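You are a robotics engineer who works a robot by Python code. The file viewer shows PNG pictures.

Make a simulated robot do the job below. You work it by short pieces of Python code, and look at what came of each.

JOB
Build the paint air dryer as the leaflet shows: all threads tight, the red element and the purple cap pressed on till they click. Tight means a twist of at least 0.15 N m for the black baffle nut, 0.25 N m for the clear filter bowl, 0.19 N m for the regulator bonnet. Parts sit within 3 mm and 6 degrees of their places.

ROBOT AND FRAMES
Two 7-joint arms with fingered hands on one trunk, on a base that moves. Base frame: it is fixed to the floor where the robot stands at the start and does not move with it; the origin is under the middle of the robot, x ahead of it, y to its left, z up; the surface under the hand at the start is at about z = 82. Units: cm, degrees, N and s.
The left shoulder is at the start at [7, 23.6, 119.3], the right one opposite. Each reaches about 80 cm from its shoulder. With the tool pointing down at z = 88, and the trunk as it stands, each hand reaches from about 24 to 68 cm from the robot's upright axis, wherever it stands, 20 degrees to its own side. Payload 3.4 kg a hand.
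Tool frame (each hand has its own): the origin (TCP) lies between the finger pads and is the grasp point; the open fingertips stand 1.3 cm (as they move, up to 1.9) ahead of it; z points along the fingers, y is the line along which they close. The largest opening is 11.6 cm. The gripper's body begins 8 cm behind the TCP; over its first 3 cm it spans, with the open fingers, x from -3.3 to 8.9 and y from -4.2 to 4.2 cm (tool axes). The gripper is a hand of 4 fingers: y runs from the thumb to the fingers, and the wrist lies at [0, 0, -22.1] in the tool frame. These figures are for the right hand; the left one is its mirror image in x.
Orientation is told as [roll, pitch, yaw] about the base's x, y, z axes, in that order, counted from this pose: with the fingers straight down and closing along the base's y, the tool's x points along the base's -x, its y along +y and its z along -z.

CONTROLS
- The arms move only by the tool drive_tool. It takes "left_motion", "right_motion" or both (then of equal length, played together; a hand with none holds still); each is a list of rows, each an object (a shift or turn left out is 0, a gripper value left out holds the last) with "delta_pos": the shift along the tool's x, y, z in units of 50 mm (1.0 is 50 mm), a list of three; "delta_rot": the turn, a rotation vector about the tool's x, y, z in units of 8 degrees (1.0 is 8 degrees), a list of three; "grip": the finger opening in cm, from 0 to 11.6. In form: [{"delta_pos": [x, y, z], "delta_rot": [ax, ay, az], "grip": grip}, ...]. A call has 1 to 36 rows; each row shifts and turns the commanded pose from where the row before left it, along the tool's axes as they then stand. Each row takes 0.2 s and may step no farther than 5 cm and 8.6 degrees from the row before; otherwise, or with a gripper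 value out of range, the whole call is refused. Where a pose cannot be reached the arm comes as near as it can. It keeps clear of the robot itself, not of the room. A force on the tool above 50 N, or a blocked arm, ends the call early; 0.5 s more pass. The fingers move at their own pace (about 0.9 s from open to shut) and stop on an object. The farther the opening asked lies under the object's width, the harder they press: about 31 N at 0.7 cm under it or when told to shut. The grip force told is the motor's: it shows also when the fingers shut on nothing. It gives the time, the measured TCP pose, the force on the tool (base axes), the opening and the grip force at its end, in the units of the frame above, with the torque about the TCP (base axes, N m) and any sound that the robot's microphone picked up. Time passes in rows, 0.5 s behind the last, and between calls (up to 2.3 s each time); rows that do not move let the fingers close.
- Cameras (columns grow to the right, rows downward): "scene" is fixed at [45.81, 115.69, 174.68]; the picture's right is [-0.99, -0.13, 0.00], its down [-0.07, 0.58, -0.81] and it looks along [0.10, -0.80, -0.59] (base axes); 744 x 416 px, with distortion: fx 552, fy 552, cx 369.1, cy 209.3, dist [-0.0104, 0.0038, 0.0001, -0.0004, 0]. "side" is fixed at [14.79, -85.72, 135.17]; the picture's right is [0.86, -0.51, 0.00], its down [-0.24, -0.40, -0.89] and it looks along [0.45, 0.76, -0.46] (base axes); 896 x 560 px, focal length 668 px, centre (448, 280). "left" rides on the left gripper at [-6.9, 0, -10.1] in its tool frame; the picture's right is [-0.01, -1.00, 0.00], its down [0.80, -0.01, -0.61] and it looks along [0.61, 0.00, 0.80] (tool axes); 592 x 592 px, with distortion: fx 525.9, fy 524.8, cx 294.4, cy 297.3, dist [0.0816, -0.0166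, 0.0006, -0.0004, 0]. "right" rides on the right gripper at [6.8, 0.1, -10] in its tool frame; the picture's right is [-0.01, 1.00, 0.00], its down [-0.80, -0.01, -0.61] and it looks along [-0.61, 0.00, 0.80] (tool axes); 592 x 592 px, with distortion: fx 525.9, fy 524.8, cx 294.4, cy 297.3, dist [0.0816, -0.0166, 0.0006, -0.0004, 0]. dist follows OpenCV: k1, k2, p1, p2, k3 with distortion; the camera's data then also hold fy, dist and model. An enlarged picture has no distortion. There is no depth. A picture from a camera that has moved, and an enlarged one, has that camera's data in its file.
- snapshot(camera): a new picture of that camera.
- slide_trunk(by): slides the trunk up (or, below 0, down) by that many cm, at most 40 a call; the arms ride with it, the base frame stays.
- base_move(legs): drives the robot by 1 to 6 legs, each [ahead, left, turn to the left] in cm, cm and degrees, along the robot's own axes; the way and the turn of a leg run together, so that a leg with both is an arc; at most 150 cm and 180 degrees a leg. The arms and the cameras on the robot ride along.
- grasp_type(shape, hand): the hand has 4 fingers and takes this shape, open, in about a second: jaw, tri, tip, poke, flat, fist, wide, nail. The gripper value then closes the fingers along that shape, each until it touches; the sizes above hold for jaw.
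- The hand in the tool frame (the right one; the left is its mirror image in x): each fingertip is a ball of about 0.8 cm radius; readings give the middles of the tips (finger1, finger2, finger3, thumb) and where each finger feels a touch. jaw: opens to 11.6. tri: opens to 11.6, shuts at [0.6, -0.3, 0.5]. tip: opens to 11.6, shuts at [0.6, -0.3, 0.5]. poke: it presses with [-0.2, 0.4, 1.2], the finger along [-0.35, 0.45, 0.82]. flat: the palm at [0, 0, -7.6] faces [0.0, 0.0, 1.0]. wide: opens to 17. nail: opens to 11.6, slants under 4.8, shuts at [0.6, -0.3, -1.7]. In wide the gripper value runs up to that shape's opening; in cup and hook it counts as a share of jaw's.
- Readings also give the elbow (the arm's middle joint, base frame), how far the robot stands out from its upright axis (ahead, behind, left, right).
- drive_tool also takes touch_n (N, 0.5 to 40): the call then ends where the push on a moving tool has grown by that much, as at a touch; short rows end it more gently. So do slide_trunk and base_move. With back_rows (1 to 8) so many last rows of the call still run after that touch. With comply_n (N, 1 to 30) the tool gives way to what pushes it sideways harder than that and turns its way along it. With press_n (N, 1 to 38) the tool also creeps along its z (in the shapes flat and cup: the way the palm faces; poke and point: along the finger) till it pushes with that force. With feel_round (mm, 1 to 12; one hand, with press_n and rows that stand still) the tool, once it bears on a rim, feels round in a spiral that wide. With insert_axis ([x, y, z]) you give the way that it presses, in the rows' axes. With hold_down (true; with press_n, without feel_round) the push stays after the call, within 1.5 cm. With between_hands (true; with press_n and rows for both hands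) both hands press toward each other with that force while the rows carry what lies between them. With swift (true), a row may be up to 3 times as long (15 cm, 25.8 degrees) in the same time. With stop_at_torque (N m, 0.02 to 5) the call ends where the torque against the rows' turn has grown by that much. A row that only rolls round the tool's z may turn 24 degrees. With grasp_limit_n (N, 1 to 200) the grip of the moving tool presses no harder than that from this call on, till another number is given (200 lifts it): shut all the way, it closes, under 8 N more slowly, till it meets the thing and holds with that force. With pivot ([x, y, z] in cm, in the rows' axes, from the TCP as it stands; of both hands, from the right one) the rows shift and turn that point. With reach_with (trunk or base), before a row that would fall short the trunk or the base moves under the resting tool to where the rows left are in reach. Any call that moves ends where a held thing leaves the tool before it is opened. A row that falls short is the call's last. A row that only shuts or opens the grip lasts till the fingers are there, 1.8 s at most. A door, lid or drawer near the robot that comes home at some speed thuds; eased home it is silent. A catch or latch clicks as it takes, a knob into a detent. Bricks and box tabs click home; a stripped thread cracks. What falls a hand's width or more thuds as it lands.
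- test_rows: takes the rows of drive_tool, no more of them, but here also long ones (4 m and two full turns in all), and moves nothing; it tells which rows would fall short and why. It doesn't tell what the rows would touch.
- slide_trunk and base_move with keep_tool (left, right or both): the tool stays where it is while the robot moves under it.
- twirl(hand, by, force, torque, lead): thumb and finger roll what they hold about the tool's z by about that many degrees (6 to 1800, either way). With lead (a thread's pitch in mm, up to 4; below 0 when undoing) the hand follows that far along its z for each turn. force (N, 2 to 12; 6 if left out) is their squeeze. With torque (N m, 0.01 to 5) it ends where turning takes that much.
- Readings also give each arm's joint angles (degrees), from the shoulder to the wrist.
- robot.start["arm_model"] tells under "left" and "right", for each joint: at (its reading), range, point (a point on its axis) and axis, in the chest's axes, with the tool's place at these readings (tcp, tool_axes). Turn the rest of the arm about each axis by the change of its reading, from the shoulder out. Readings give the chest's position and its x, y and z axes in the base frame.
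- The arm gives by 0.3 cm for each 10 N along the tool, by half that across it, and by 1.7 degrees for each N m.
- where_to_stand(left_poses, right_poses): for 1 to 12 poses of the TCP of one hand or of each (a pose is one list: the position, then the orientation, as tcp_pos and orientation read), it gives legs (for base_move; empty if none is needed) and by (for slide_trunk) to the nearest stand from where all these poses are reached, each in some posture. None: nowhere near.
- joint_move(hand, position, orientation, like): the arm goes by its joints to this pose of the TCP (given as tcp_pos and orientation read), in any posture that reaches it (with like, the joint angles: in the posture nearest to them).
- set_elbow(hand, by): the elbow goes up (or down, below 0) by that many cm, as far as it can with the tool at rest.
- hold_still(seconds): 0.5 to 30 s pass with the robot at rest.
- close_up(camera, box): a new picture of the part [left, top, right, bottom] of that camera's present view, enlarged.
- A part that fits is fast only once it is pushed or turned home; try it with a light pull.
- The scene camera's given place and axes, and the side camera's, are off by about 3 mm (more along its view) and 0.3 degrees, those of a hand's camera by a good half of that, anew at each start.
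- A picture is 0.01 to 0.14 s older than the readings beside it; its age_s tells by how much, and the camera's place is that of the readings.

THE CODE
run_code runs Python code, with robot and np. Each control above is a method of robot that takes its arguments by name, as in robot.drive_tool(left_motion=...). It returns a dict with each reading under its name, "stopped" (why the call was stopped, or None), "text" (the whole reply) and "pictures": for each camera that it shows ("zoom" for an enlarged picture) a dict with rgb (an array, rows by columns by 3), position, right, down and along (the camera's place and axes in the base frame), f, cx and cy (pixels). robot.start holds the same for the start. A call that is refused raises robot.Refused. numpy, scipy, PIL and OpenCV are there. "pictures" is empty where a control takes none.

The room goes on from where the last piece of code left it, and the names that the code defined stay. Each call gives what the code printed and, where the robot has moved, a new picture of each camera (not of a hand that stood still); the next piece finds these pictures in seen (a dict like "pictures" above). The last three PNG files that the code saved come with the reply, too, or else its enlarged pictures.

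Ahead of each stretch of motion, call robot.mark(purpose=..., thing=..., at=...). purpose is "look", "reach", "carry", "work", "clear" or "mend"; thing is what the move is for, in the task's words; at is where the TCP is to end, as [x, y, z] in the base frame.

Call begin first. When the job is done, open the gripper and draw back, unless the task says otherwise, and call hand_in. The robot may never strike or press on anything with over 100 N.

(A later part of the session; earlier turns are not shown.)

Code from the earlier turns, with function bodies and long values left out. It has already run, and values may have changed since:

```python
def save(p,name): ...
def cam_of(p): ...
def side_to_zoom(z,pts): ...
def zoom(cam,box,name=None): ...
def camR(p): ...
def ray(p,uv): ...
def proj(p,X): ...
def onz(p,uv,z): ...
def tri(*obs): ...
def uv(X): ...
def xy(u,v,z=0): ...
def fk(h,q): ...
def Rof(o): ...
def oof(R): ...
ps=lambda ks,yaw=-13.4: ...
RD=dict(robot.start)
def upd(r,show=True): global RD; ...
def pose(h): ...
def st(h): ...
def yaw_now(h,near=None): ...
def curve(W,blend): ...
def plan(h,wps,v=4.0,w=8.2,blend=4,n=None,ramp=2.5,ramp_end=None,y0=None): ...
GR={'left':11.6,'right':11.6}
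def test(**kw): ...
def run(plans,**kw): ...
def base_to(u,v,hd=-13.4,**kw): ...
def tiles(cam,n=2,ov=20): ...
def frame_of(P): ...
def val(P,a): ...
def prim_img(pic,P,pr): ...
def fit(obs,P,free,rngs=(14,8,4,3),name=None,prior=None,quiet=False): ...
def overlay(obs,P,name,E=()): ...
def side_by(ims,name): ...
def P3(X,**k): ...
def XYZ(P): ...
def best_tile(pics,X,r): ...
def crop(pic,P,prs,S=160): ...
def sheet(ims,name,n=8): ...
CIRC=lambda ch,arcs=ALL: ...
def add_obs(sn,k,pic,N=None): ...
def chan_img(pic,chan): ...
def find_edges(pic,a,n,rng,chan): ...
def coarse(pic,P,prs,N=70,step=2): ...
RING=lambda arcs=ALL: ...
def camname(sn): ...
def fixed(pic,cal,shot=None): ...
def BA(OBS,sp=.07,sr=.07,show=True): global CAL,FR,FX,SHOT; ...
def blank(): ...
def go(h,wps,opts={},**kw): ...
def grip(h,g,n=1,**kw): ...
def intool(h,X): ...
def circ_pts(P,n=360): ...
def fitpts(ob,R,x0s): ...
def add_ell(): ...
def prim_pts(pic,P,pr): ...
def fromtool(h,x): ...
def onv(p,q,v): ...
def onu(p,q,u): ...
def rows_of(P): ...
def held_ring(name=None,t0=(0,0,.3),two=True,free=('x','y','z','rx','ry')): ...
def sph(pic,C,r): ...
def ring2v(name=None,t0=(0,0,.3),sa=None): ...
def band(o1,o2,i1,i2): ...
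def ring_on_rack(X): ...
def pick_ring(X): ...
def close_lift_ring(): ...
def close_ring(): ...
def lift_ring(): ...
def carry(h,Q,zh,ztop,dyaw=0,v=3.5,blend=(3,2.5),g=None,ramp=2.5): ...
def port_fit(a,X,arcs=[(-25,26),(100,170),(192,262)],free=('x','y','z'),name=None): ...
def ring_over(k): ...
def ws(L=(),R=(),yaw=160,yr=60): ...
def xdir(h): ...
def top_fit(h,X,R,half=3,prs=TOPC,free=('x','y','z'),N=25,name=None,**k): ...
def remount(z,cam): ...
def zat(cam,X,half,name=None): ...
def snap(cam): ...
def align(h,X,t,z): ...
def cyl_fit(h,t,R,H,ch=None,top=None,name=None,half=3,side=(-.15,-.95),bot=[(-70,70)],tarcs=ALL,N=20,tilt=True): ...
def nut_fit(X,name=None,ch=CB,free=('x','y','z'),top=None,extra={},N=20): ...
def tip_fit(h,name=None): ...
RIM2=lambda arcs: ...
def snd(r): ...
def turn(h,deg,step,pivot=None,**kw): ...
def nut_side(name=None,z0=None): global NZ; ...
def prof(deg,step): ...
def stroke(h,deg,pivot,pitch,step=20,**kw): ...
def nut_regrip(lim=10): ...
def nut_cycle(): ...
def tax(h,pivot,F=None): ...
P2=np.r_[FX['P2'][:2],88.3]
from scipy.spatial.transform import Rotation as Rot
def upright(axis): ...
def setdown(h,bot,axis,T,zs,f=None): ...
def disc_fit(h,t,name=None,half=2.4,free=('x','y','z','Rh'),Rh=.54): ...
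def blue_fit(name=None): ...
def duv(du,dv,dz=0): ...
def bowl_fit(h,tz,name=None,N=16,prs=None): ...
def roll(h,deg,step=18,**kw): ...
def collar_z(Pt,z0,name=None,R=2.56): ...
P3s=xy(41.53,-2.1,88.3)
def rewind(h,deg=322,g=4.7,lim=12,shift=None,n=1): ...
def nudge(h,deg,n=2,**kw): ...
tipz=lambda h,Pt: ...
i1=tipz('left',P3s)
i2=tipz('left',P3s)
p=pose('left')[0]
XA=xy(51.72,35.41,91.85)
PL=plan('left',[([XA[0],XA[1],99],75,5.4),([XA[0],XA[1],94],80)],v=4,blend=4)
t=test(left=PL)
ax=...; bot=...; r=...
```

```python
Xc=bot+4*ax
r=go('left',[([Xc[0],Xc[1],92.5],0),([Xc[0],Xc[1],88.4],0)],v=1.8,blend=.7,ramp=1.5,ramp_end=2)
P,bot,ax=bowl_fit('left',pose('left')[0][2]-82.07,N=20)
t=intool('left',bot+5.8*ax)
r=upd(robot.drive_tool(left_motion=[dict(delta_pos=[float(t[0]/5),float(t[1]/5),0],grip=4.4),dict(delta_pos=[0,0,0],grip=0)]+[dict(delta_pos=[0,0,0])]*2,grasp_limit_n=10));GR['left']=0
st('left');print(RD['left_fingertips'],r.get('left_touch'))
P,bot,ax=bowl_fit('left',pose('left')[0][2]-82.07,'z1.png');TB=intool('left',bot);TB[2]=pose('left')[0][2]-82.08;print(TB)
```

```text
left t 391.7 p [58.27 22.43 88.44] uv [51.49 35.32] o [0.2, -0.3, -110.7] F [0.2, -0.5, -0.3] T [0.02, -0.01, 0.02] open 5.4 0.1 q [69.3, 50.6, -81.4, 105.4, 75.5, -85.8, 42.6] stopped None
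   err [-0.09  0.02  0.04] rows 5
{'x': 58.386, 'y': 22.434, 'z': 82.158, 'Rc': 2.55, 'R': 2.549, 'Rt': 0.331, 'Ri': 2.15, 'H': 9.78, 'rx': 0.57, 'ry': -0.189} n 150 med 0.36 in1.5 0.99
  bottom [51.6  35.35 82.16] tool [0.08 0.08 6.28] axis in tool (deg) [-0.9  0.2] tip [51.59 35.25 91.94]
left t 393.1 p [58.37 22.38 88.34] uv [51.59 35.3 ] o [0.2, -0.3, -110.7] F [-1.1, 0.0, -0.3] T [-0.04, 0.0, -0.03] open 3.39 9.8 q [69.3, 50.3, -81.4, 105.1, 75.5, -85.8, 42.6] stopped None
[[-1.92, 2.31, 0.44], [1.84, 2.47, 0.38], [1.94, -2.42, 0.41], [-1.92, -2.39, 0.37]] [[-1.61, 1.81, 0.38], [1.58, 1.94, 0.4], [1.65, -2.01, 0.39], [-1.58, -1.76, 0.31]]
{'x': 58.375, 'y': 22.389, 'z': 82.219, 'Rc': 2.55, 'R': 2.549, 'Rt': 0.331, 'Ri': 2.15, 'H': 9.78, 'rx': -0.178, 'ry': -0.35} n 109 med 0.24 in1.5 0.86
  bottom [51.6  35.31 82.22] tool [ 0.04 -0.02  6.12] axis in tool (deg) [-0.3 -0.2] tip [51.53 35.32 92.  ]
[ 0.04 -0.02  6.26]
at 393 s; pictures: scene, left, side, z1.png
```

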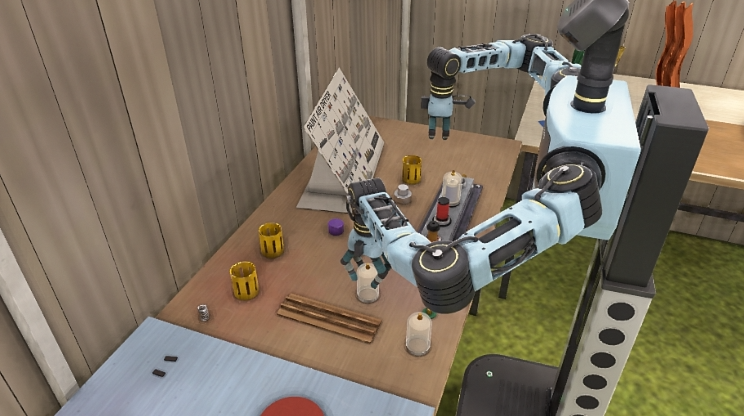

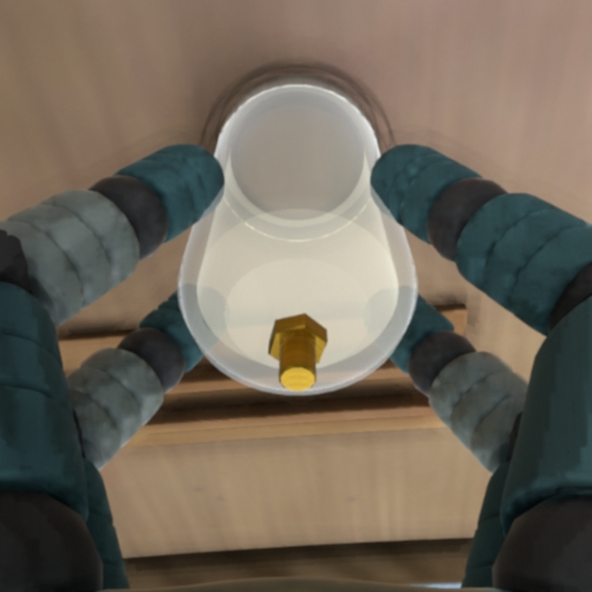

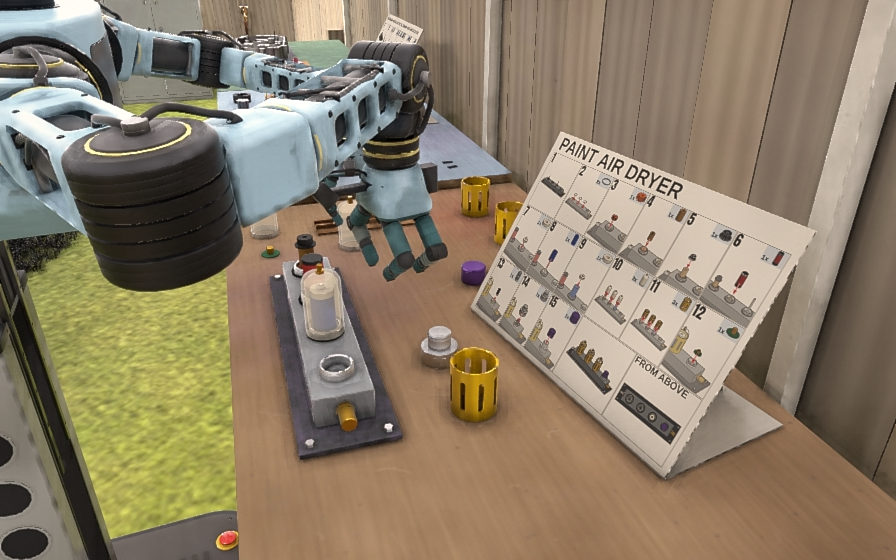

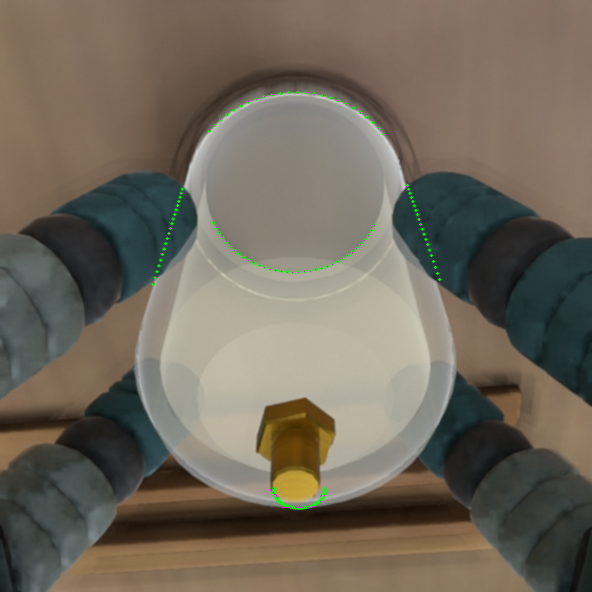

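```python
T=xy(41.4,7.45,101.1)
robot.mark(purpose='carry',thing='clear filter bowl',at=[T[0],T[1],94.3])
r=carry('left',T,101.1,102.2,dyaw=66,v=3.8,blend=(7,1.1),ramp=3);snd(r)
bot=fromtool('left',TB);print('bowl',uv(bot))
a=zat('left',P2+[0,0,3],4.5)
Pp,prs=port_fit(zat('left',P2,3.5),P2,arcs=[(-70,70)],free=('x','y'),name='z1.png')
Pr=fit([(a,[(('circ','R',0,[(80,280)]),None)])],coarse(a,P3(np.r_[XYZ(Pp)[:2],93.76],R=1.526),[(('circ','R',0,[(80,280)]),None)],N=12),['x','y'],rngs=(8,5,3),name='z0.png');print('red top',uv(XYZ(Pr)))
```

```text
left t 397.3 p [ 41.91  -2.17 101.1 ] uv [41.27  7.6 ] o [-0.1, 0.2, -45.1] F [0.1, 0.2, -1.1] T [0.0, 0.01, 0.03] open 3.36 9.9 q [88.2, 5.2, -82.3, 103.4, 90.0, -97.6, 152.1] stopped None
   err [-0.09  0.18  0.  ] rows 15
["left joints allow a turn about the tool's z of: [320.0, -20.0]"]
bowl [41.2   7.61 94.84]
{'x': 41.976, 'y': -2.359, 'z': 88.3, 'R': 2.0} n 35 med 0.16 in1.5 1.0
port [41.38  7.43 88.3 ]
{'x': 41.986, 'y': -2.348, 'z': 93.76, 'R': 1.526} n 50 med 0.45 in1.5 0.92
red top [41.39  7.45 93.76]
at 397 s; pictures: scene, left, side, z1.png, z0.png
```

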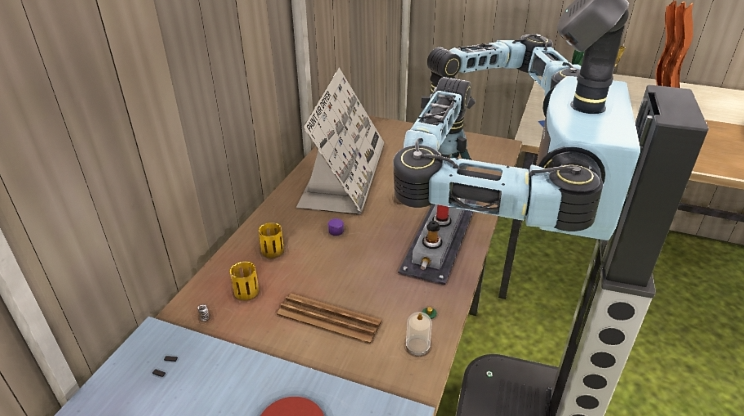

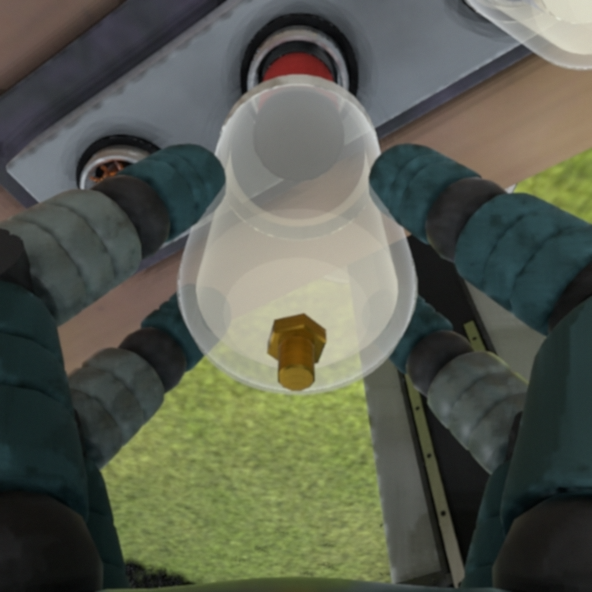

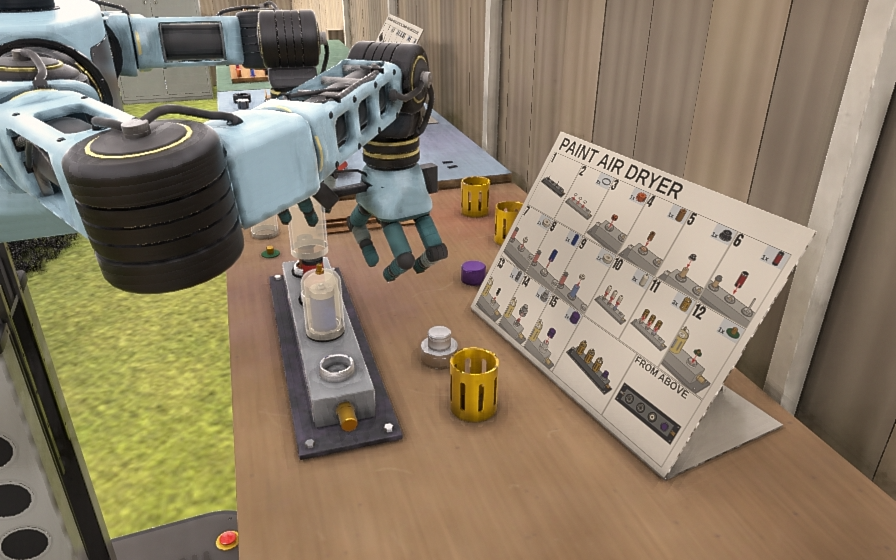

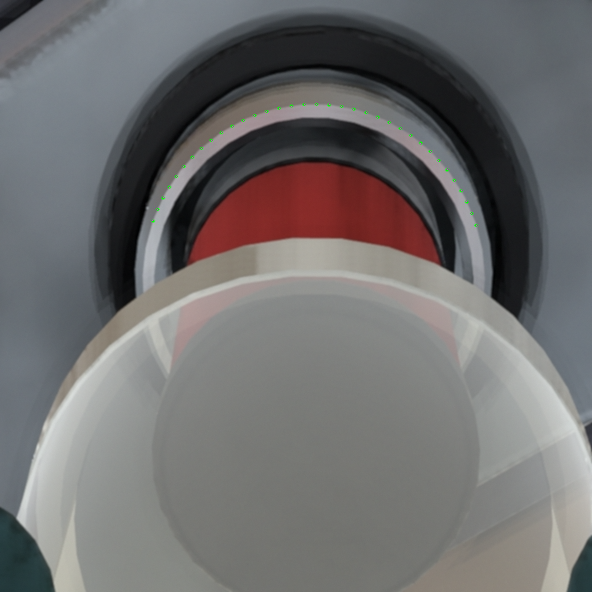

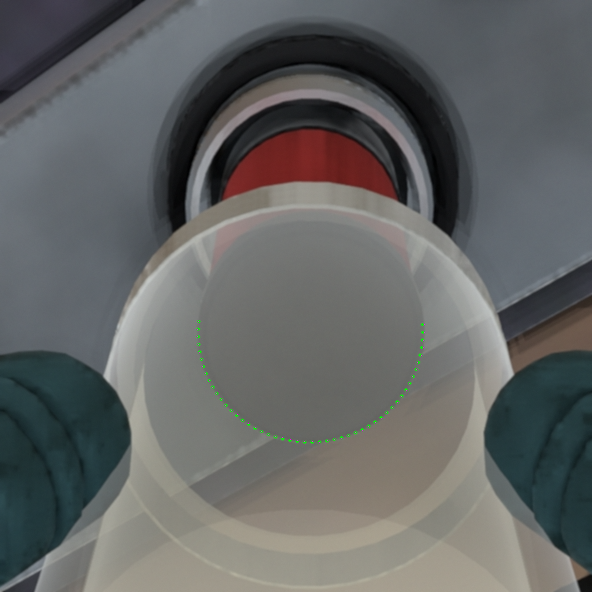

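```python
def vert(h): return pose(h)[1]@np.array([0,0,-1.])
def addyaw(PL,deg,Tc):
    out=[];n=len(PL)-1
    for k,(p_,R_,g_) in enumerate(PL):
        Rz=Rot.from_euler('z',deg*min(1,k/max(1,n-2)),degrees=True).as_matrix();out.append((p_,Rz@R_,g_))
    return out
T=XYZ(Pp)
PL=addyaw(setdown('left',bot,vert('left'),T,[94.5,93.9,93.1,92.1,91.1,90.2,89.5,89.0,88.8,88.75]),8,T)
r=run({'left':PL},touch_n=2.5);snd(r)
a=zat('left',P2+[0,0,3],4.5)
prt=[(('circ','R',0,[(80,280)]),None)]
Pr=fit([(a,prt)],coarse(a,P3(np.r_[T[:2],93.76],R=1.526),prt,N=12),['x','y'],rngs=(8,5,3),name='z0.png');bot=fromtool('left',TB);print('red top',uv(XYZ(Pr)),'bowl',uv(bot))
```

```text
left t 400.6 p [42.27 -2.33 94.87] uv [41.66  7.53] o [-0.1, 0.2, -36.8] F [0.0, -0.6, -0.7] T [0.0, -0.01, -0.01] open 3.32 10.2 q [82.5, 5.5, -88.5, 102.8, 82.9, -92.4, 159.3] stopped None
   err [ 0.25  0.04 -0.14] rows 10
["left joints allow a turn about the tool's z of: [330.0, -10.0]"]
{'x': 42.138, 'y': -2.302, 'z': 93.76, 'R': 1.526} n 50 med 0.31 in1.5 1.0
red top [41.52  7.53 93.76] bowl [41.59  7.53 88.61]
at 401 s; pictures: scene, left, side, z0.png
```

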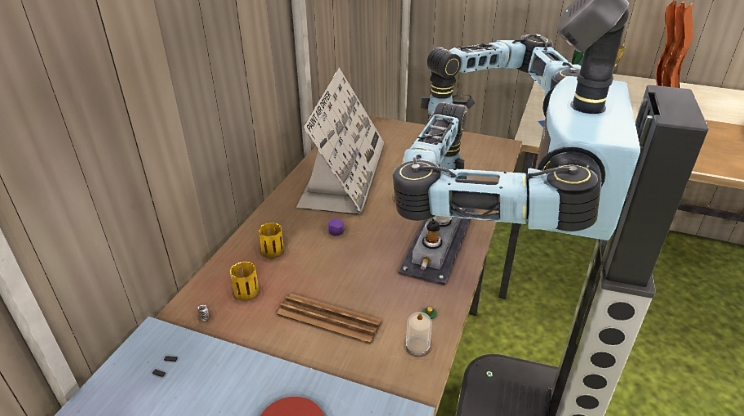

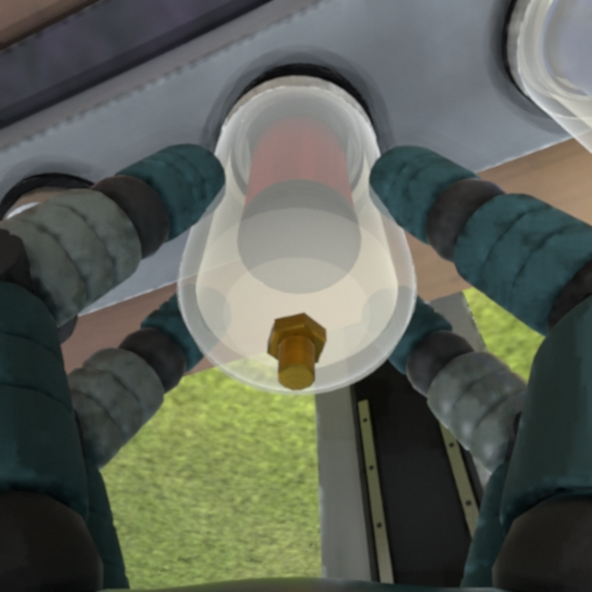

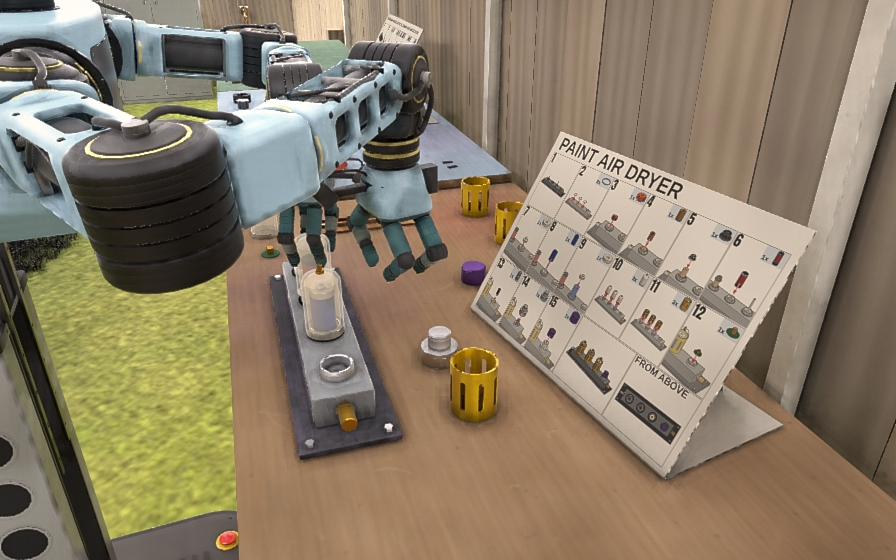

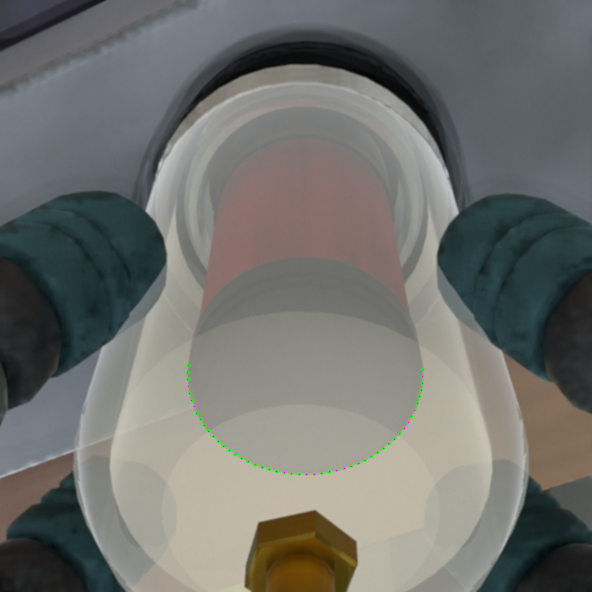

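```python
T=bot+duv(-.06,0)
PL=setdown('left',bot,vert('left'),T,[88.5,88.35,88.2,88.05,87.9,87.75,87.6],f=[.8])
r=run({'left':PL},touch_n=3);snd(r);z_touch=fromtool('left',TB)[2];print('bottom',z_touch)
def rel_z(h,Xin,R,name=None):
    """height of the bowl's bottom from its tip, against the inner part's top seen in the same picture"""
    a=zat(h,np.r_[Xin[:2],95.5],3.2)
    prt=[(('circ','R',0,[(80,280)]),None)]
    Pr=fit([(a,prt)],coarse(a,P3(Xin,R=R),prt,N=14),['x','y'],rngs=(8,5,3),quiet=True)
    rgb=a['rgb'].astype(float);m=((rgb[...,0]-rgb[...,2])>60)&(rgb[...,2]<0.5*rgb[...,0])
    from scipy.ndimage import label
    L,n=label(m);c=proj(a,np.r_[Pr['x'],Pr['y'],97.2])[0]
    k=max(range(1,n+1),key=lambda i:(L==i).sum()/(1+np.hypot(*(np.argwhere(L==i).mean(0)[::-1]-c))/40)**2)
    ys,xs=np.nonzero(L==k);yb=ys.max();xb=xs[ys>yb-4].mean()
    o,d=ray(a,[xb,yb+.5]);dh=d[:2]/np.linalg.norm(d[:2]);s=(np.array([Pr['x'],Pr['y']])-o[:2])@dh+.3
    z=o[2]+d[2]*s/np.linalg.norm(d[:2]);print('  bowl bottom by tip',round(z-9.78,3));
    if name: save(a,name)
    return z-9.78
RT=np.r_[XYZ(Pr)[:2],93.76]
rel_z('left',RT,1.526)
if r['stopped'] and z_touch<88.25:
    robot.mark(purpose='work',thing='clear filter bowl',at=[float(x) for x in pose('left')[0]-[0,0,.7]])
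    r=roll('left',322,16,press_n=4,stop_at_torque=.2);rel_z('left',RT,1.526,'z0.png')
```

```text
left t 402.3 p [42.11 -2.33 94.43] uv [41.5   7.49] o [0.3, -0.1, -36.8] F [1.6, -1.8, -0.5] T [-0.01, 0.02, -0.01] open 3.34 10.0 q [82.1, 5.4, -89.1, 103.1, 82.0, -92.0, 159.8] stopped stopped in row 6 (left hand): the force on the tool changed by as much as was asked; the commanded pose now lies on the row's line, as far along as the tool got
   err [-0.08 -0.02  0.57] rows 7
["left joints allow a turn about the tool's z of: [330.0, -10.0]", "stopped in row 6 (left hand): the force on the tool changed by as much as was asked; the commanded pose now lies on the row's line, as far along as the tool got"]
bottom 88.16991894119894
  bowl bottom by tip 88.043
 roll 322 t 407.4 dq7 -322.0 q7 -162.2 uv [41.44  7.51 94.08] dz -0.35 o [0.2, -0.3, 0.8] F [3.0, 0.0, 4.2] T [0.01, -0.03, 0.07] elbow z 117.6 None []
  bowl bottom by tip 87.832
at 407 s; pictures: scene, left, side, z0.png
```

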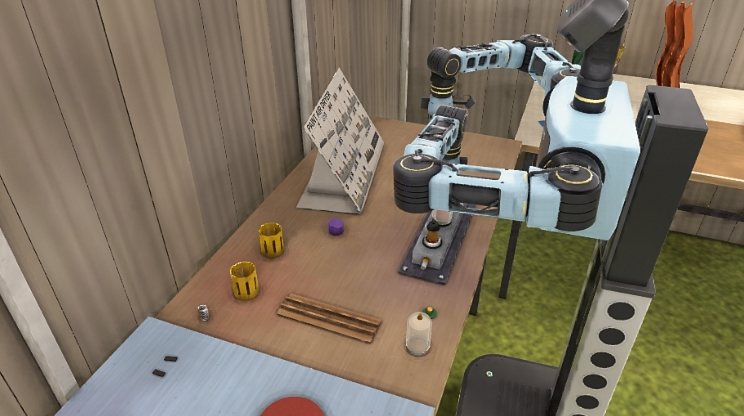

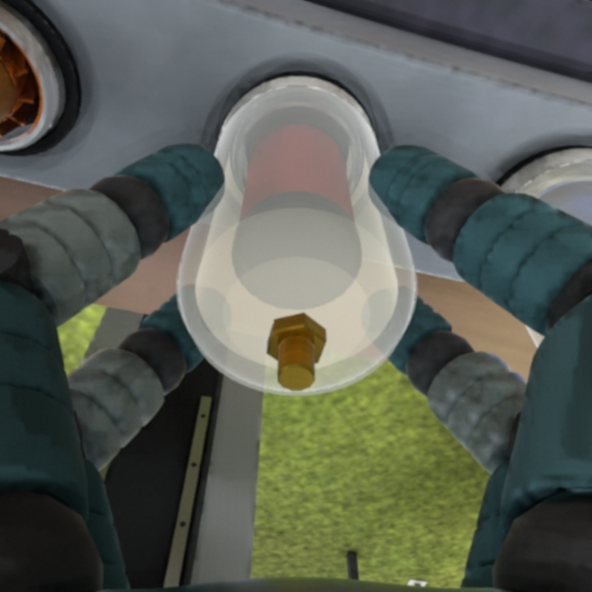

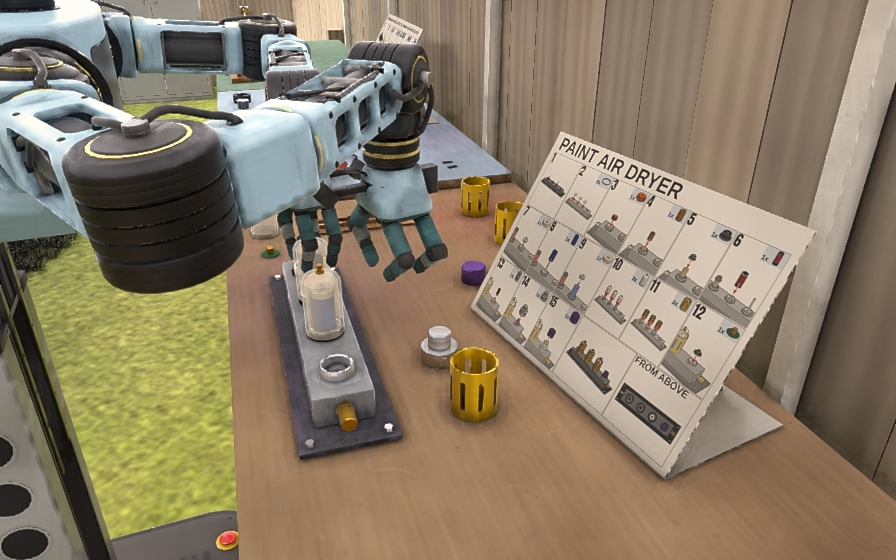

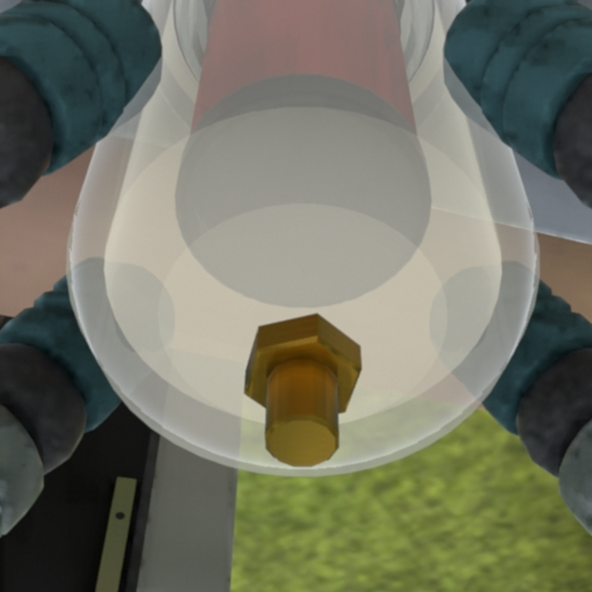

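```python
def cyc(h,Xin,R,deg=322,step=18,lim=12,stop=.18):
    F=np.array(RD[h+'_force']);sh=[float(np.clip(F[0]*.025,-.08,.08)),float(np.clip(F[1]*.025,-.08,.08)),.2]
    rewind(h,deg=deg,lim=lim,shift=sh)
    r=roll(h,deg,step,press_n=3,stop_at_torque=stop);z=rel_z(h,Xin,R);return r,z
r,z=cyc('left',RT,1.526)
if not r['stopped']: r,z=cyc('left',RT,1.526,step=16)
```

```text
rewound: F [0.4, -0.2, -0.1] [41.43  7.6  94.23] q7 156.9 None None
 grip 8.1 3.57 F [-0.6, 1.4, -0.9] [[-1.5, 1.99, 0.39], [1.35, 1.81, 0.48], [1.39, -2.21, 0.42], [-1.55, -2.11, 0.42]]
 roll 322 t 418.5 dq7 -319.1 q7 -162.3 uv [41.31  7.59 94.05] dz -0.14 o [0.4, 0.0, 1.2] F [-1.6, 0.1, 1.8] T [0.01, 0.0, 0.01] elbow z 116.69 None []
  bowl bottom by tip 87.688
 rewound: F [-0.2, -0.2, 0.0] [41.36  7.43 93.99] q7 156.8 None None
 grip 11.7 3.56 F [-0.2, -0.4, 0.1] [[-1.46, 2.05, 0.39], [1.47, 1.98, 0.38], [1.44, -1.94, 0.39], [-1.48, -2.12, 0.38]]
 roll 322 t 429.9 dq7 -318.7 q7 -161.9 uv [41.4   7.47 93.86] dz -0.08 o [-0.1, -0.1, 1.5] F [-2.0, 0.9, 1.6] T [0.03, 0.01, 0.04] elbow z 116.66 None []
  bowl bottom by tip 87.494
at 430 s; pictures: scene, left, side, 1012_zoom.png, 1017_zoom.png
```

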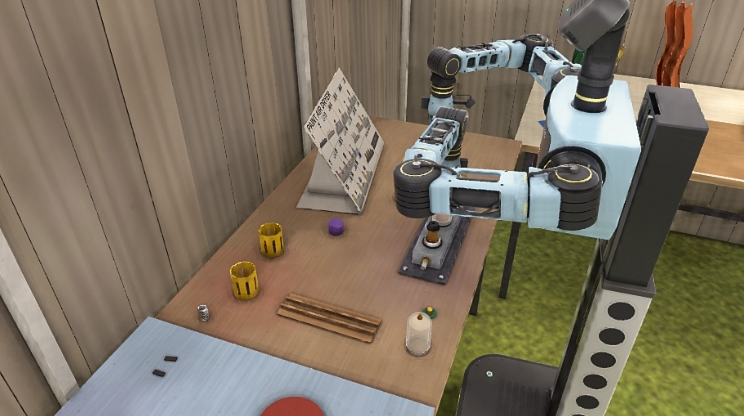

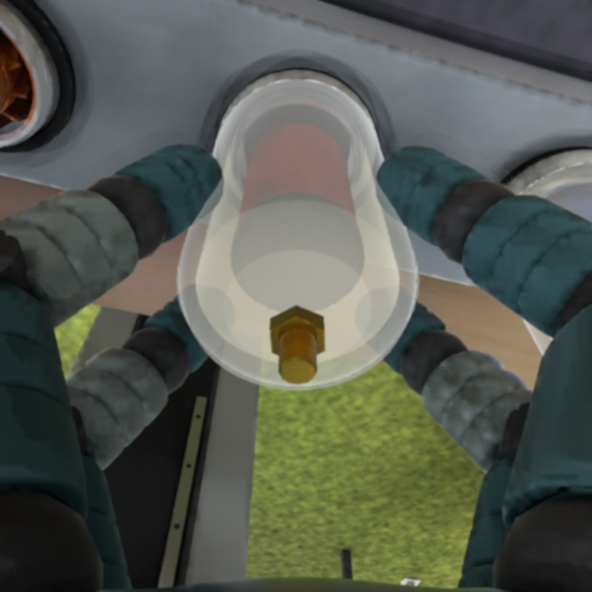

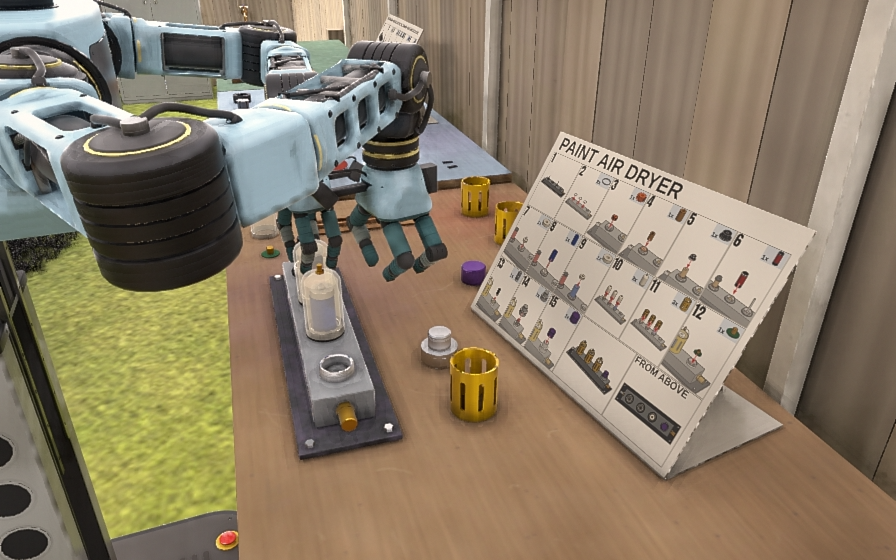

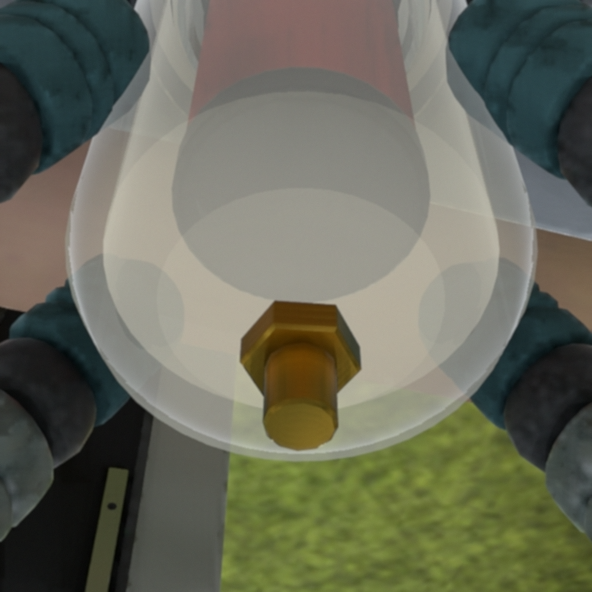

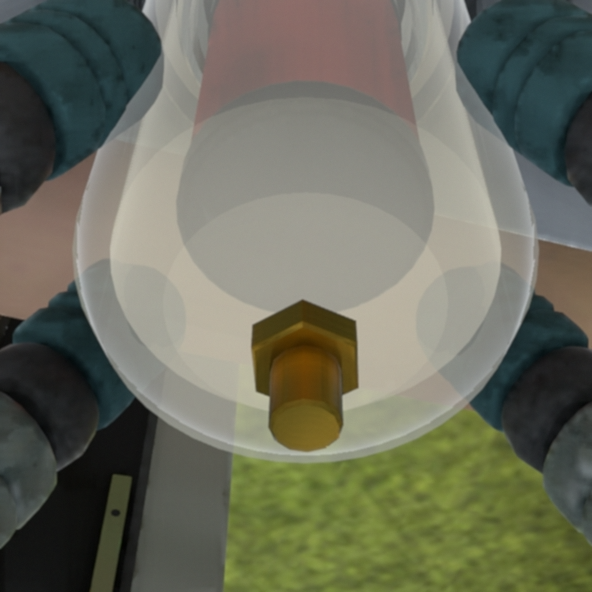

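```python
def final_turn(h,fast=95,stop=.27,slow=3.5):
    st_=[4,8]+[11]*int((fast-25)//11)+[8,5];st_+=[slow]*(36-len(st_))
    y0=RD[h+'_joint angles'][6]
    r=upd(robot.drive_tool(**{h+'_motion':[dict(delta_rot=[0,0,float(a_/8)]) for a_ in st_]},press_n=3,stop_at_torque=stop))
    print(' final dq7',round(RD[h+'_joint angles'][6]-y0,1),'of',sum(st_),'q7',RD[h+'_joint angles'][6],'F',RD[h+'_force'],'T',RD[h+'_wrist_torque'],r['stopped'],[l for l in r['text'].split('\n') if 'heard' in l]);return r
rewind('left',lim=15,shift=[-.03,.02,0],n=2)
r=final_turn('left');rel_z('left',RT,1.526,'z0.png')
```

```text
rewound: F [-0.3, -0.2, -0.3] [41.39  7.52 93.83] q7 157.1 None None
 grip 15.1 3.43 F [-2.1, 0.3, 1.0] [[-1.56, 1.87, 0.41], [1.66, 2.0, 0.37], [1.57, -1.88, 0.43], [-1.71, -2.01, 0.45]]
 final dq7 -134.1 of 182.0 q7 22.8 F [1.5, -0.9, -1.0] T [-0.03, 0.0, 0.09] stopped in row 24 (left hand): the torque grew by the amount asked; the commanded pose is now the measured one []
  bowl bottom by tip 87.414
at 442 s; pictures: scene, left, side, z0.png
```

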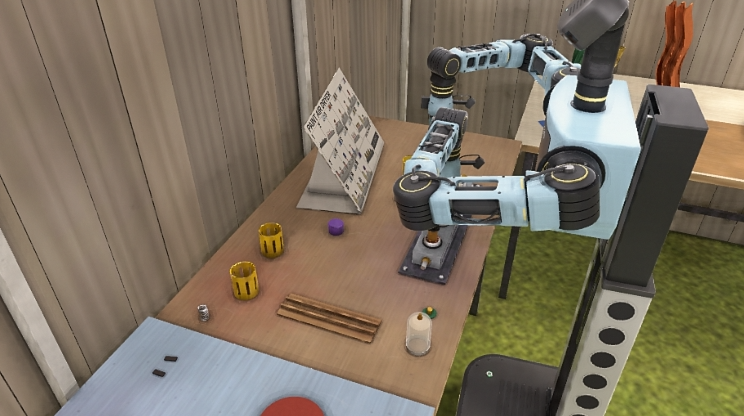

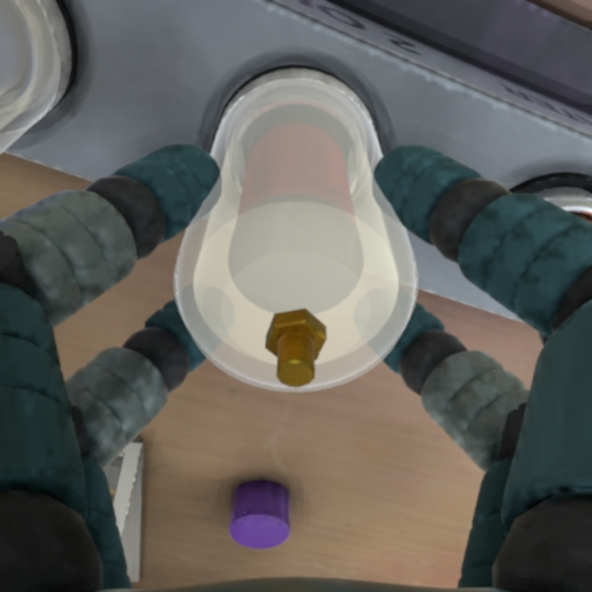

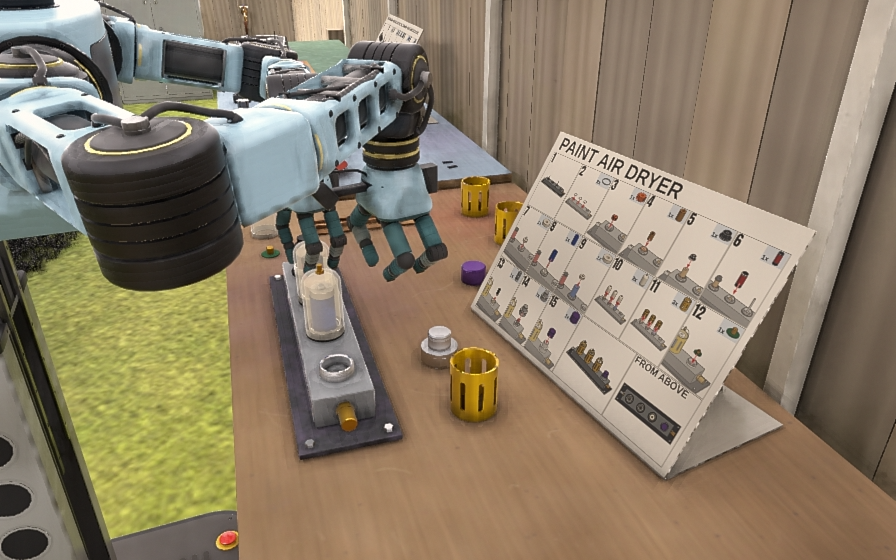

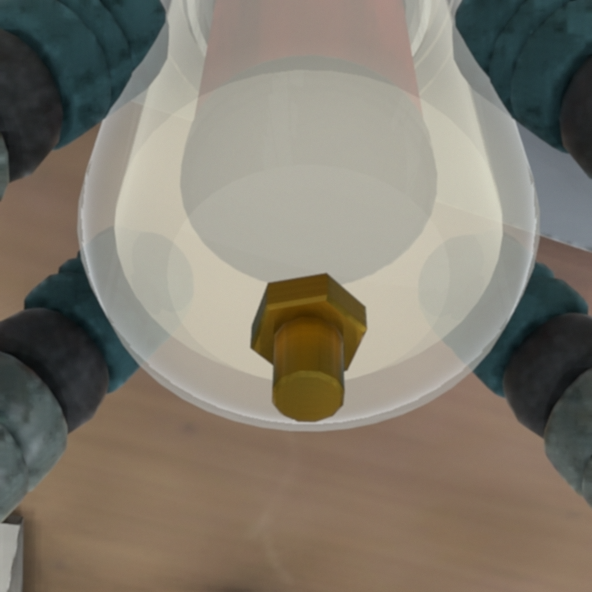

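```python
t1=nudge('left',2.2,2)
if t1<.33: t1=nudge('left',2.0,2)
```

```text
nudge 2.2 yaw -172.8 -> -174.4 T [0.01, -0.04, 0.32] F [0.6, -1.8, 0.8] grip 14.6 None []
 nudge 2.0 yaw -174.4 -> -176.4 T [-0.04, -0.02, 0.4] F [1.1, -2.8, 2.6] grip 14.8 None []
at 444 s; pictures: scene, left, side
```

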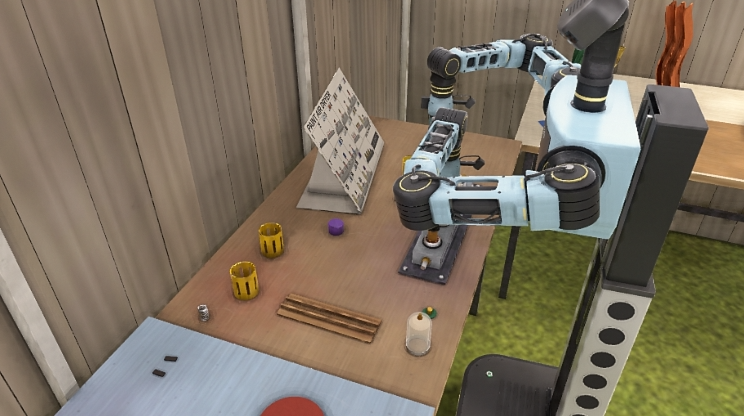

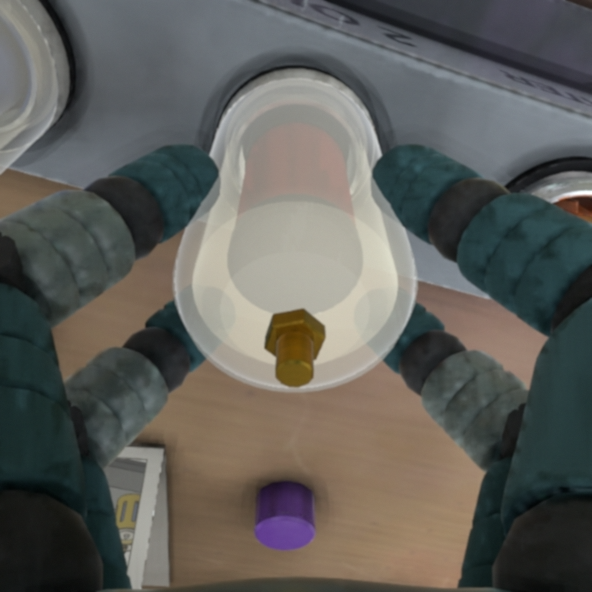

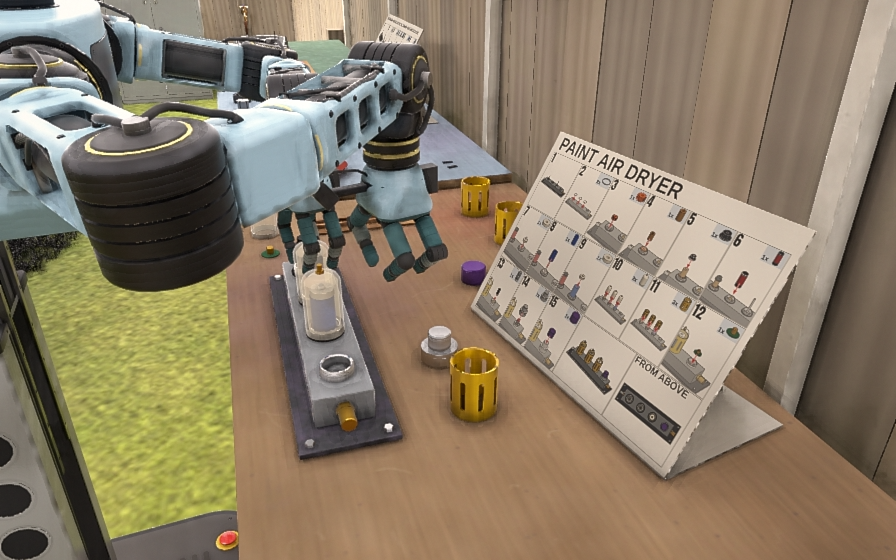

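```python
p=pose('left')[0];XB=xy(36.15,45.95,91.85)
robot.mark(purpose='clear',thing='clear filter bowl',at=[p[0],p[1],101])
r=upd(robot.drive_tool(left_motion=[dict(delta_pos=[0,0,0],grip=5.2)]));GR['left']=5.2
robot.mark(purpose='reach',thing='clear filter bowl',at=[XB[0],XB[1],88.4])
PL=plan('left',[([p[0],p[1],101.5],0),(xy(40,36,100),55),([XB[0],XB[1],99],70,5.4),([XB[0],XB[1],94],70)],v=4,blend=[2,4,3.5])
t=test(left=PL);print(t,len(PL))
if t.startswith('every'):
    r=run({'left':PL});snd(r)
    P,bot,ax=bowl_fit('left',pose('left')[0][2]-82.07,'z0.png',N=24)
    c=zat('scene',P2+[0,0,3],8);save(c,'z1.png')
```

```text
every row is in reach
left fingertips at the last pose, as now bent (base frame): [[48.6, 33.4, 93.6], [49.7, 37.0, 93.6], [43.3, 39.0, 93.6], [42.1, 35.3, 93.6]] 17
left t 449.7 p [46.   36.14 94.04] uv [36.37 45.82] o [0.2, 0.2, -107.2] F [0.9, 0.9, -0.1] T [-0.05, -0.03, 0.0] open 5.36 0.1 q [67.2, 94.1, -75.2, 139.8, 84.7, -83.6, 38.1] stopped None
   err [ 0.19 -0.18  0.04] rows 16
["left joints allow a turn about the tool's z of: [210.0, -130.0]"]
{'x': 45.844, 'y': 36.32, 'z': 82.17, 'Rc': 2.55, 'R': 2.549, 'Rt': 0.331, 'Ri': 2.15, 'H': 9.78, 'rx': 0.295, 'ry': -0.033} n 150 med 0.3 in1.5 0.98
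  bottom [36.18 45.96 82.17] tool [ 0.08 -0.24 11.87] axis in tool (deg) [-0.1  0.3] tip [36.19 45.9  91.95]
at 450 s; pictures: scene, left, side, z0.png, z1.png
```

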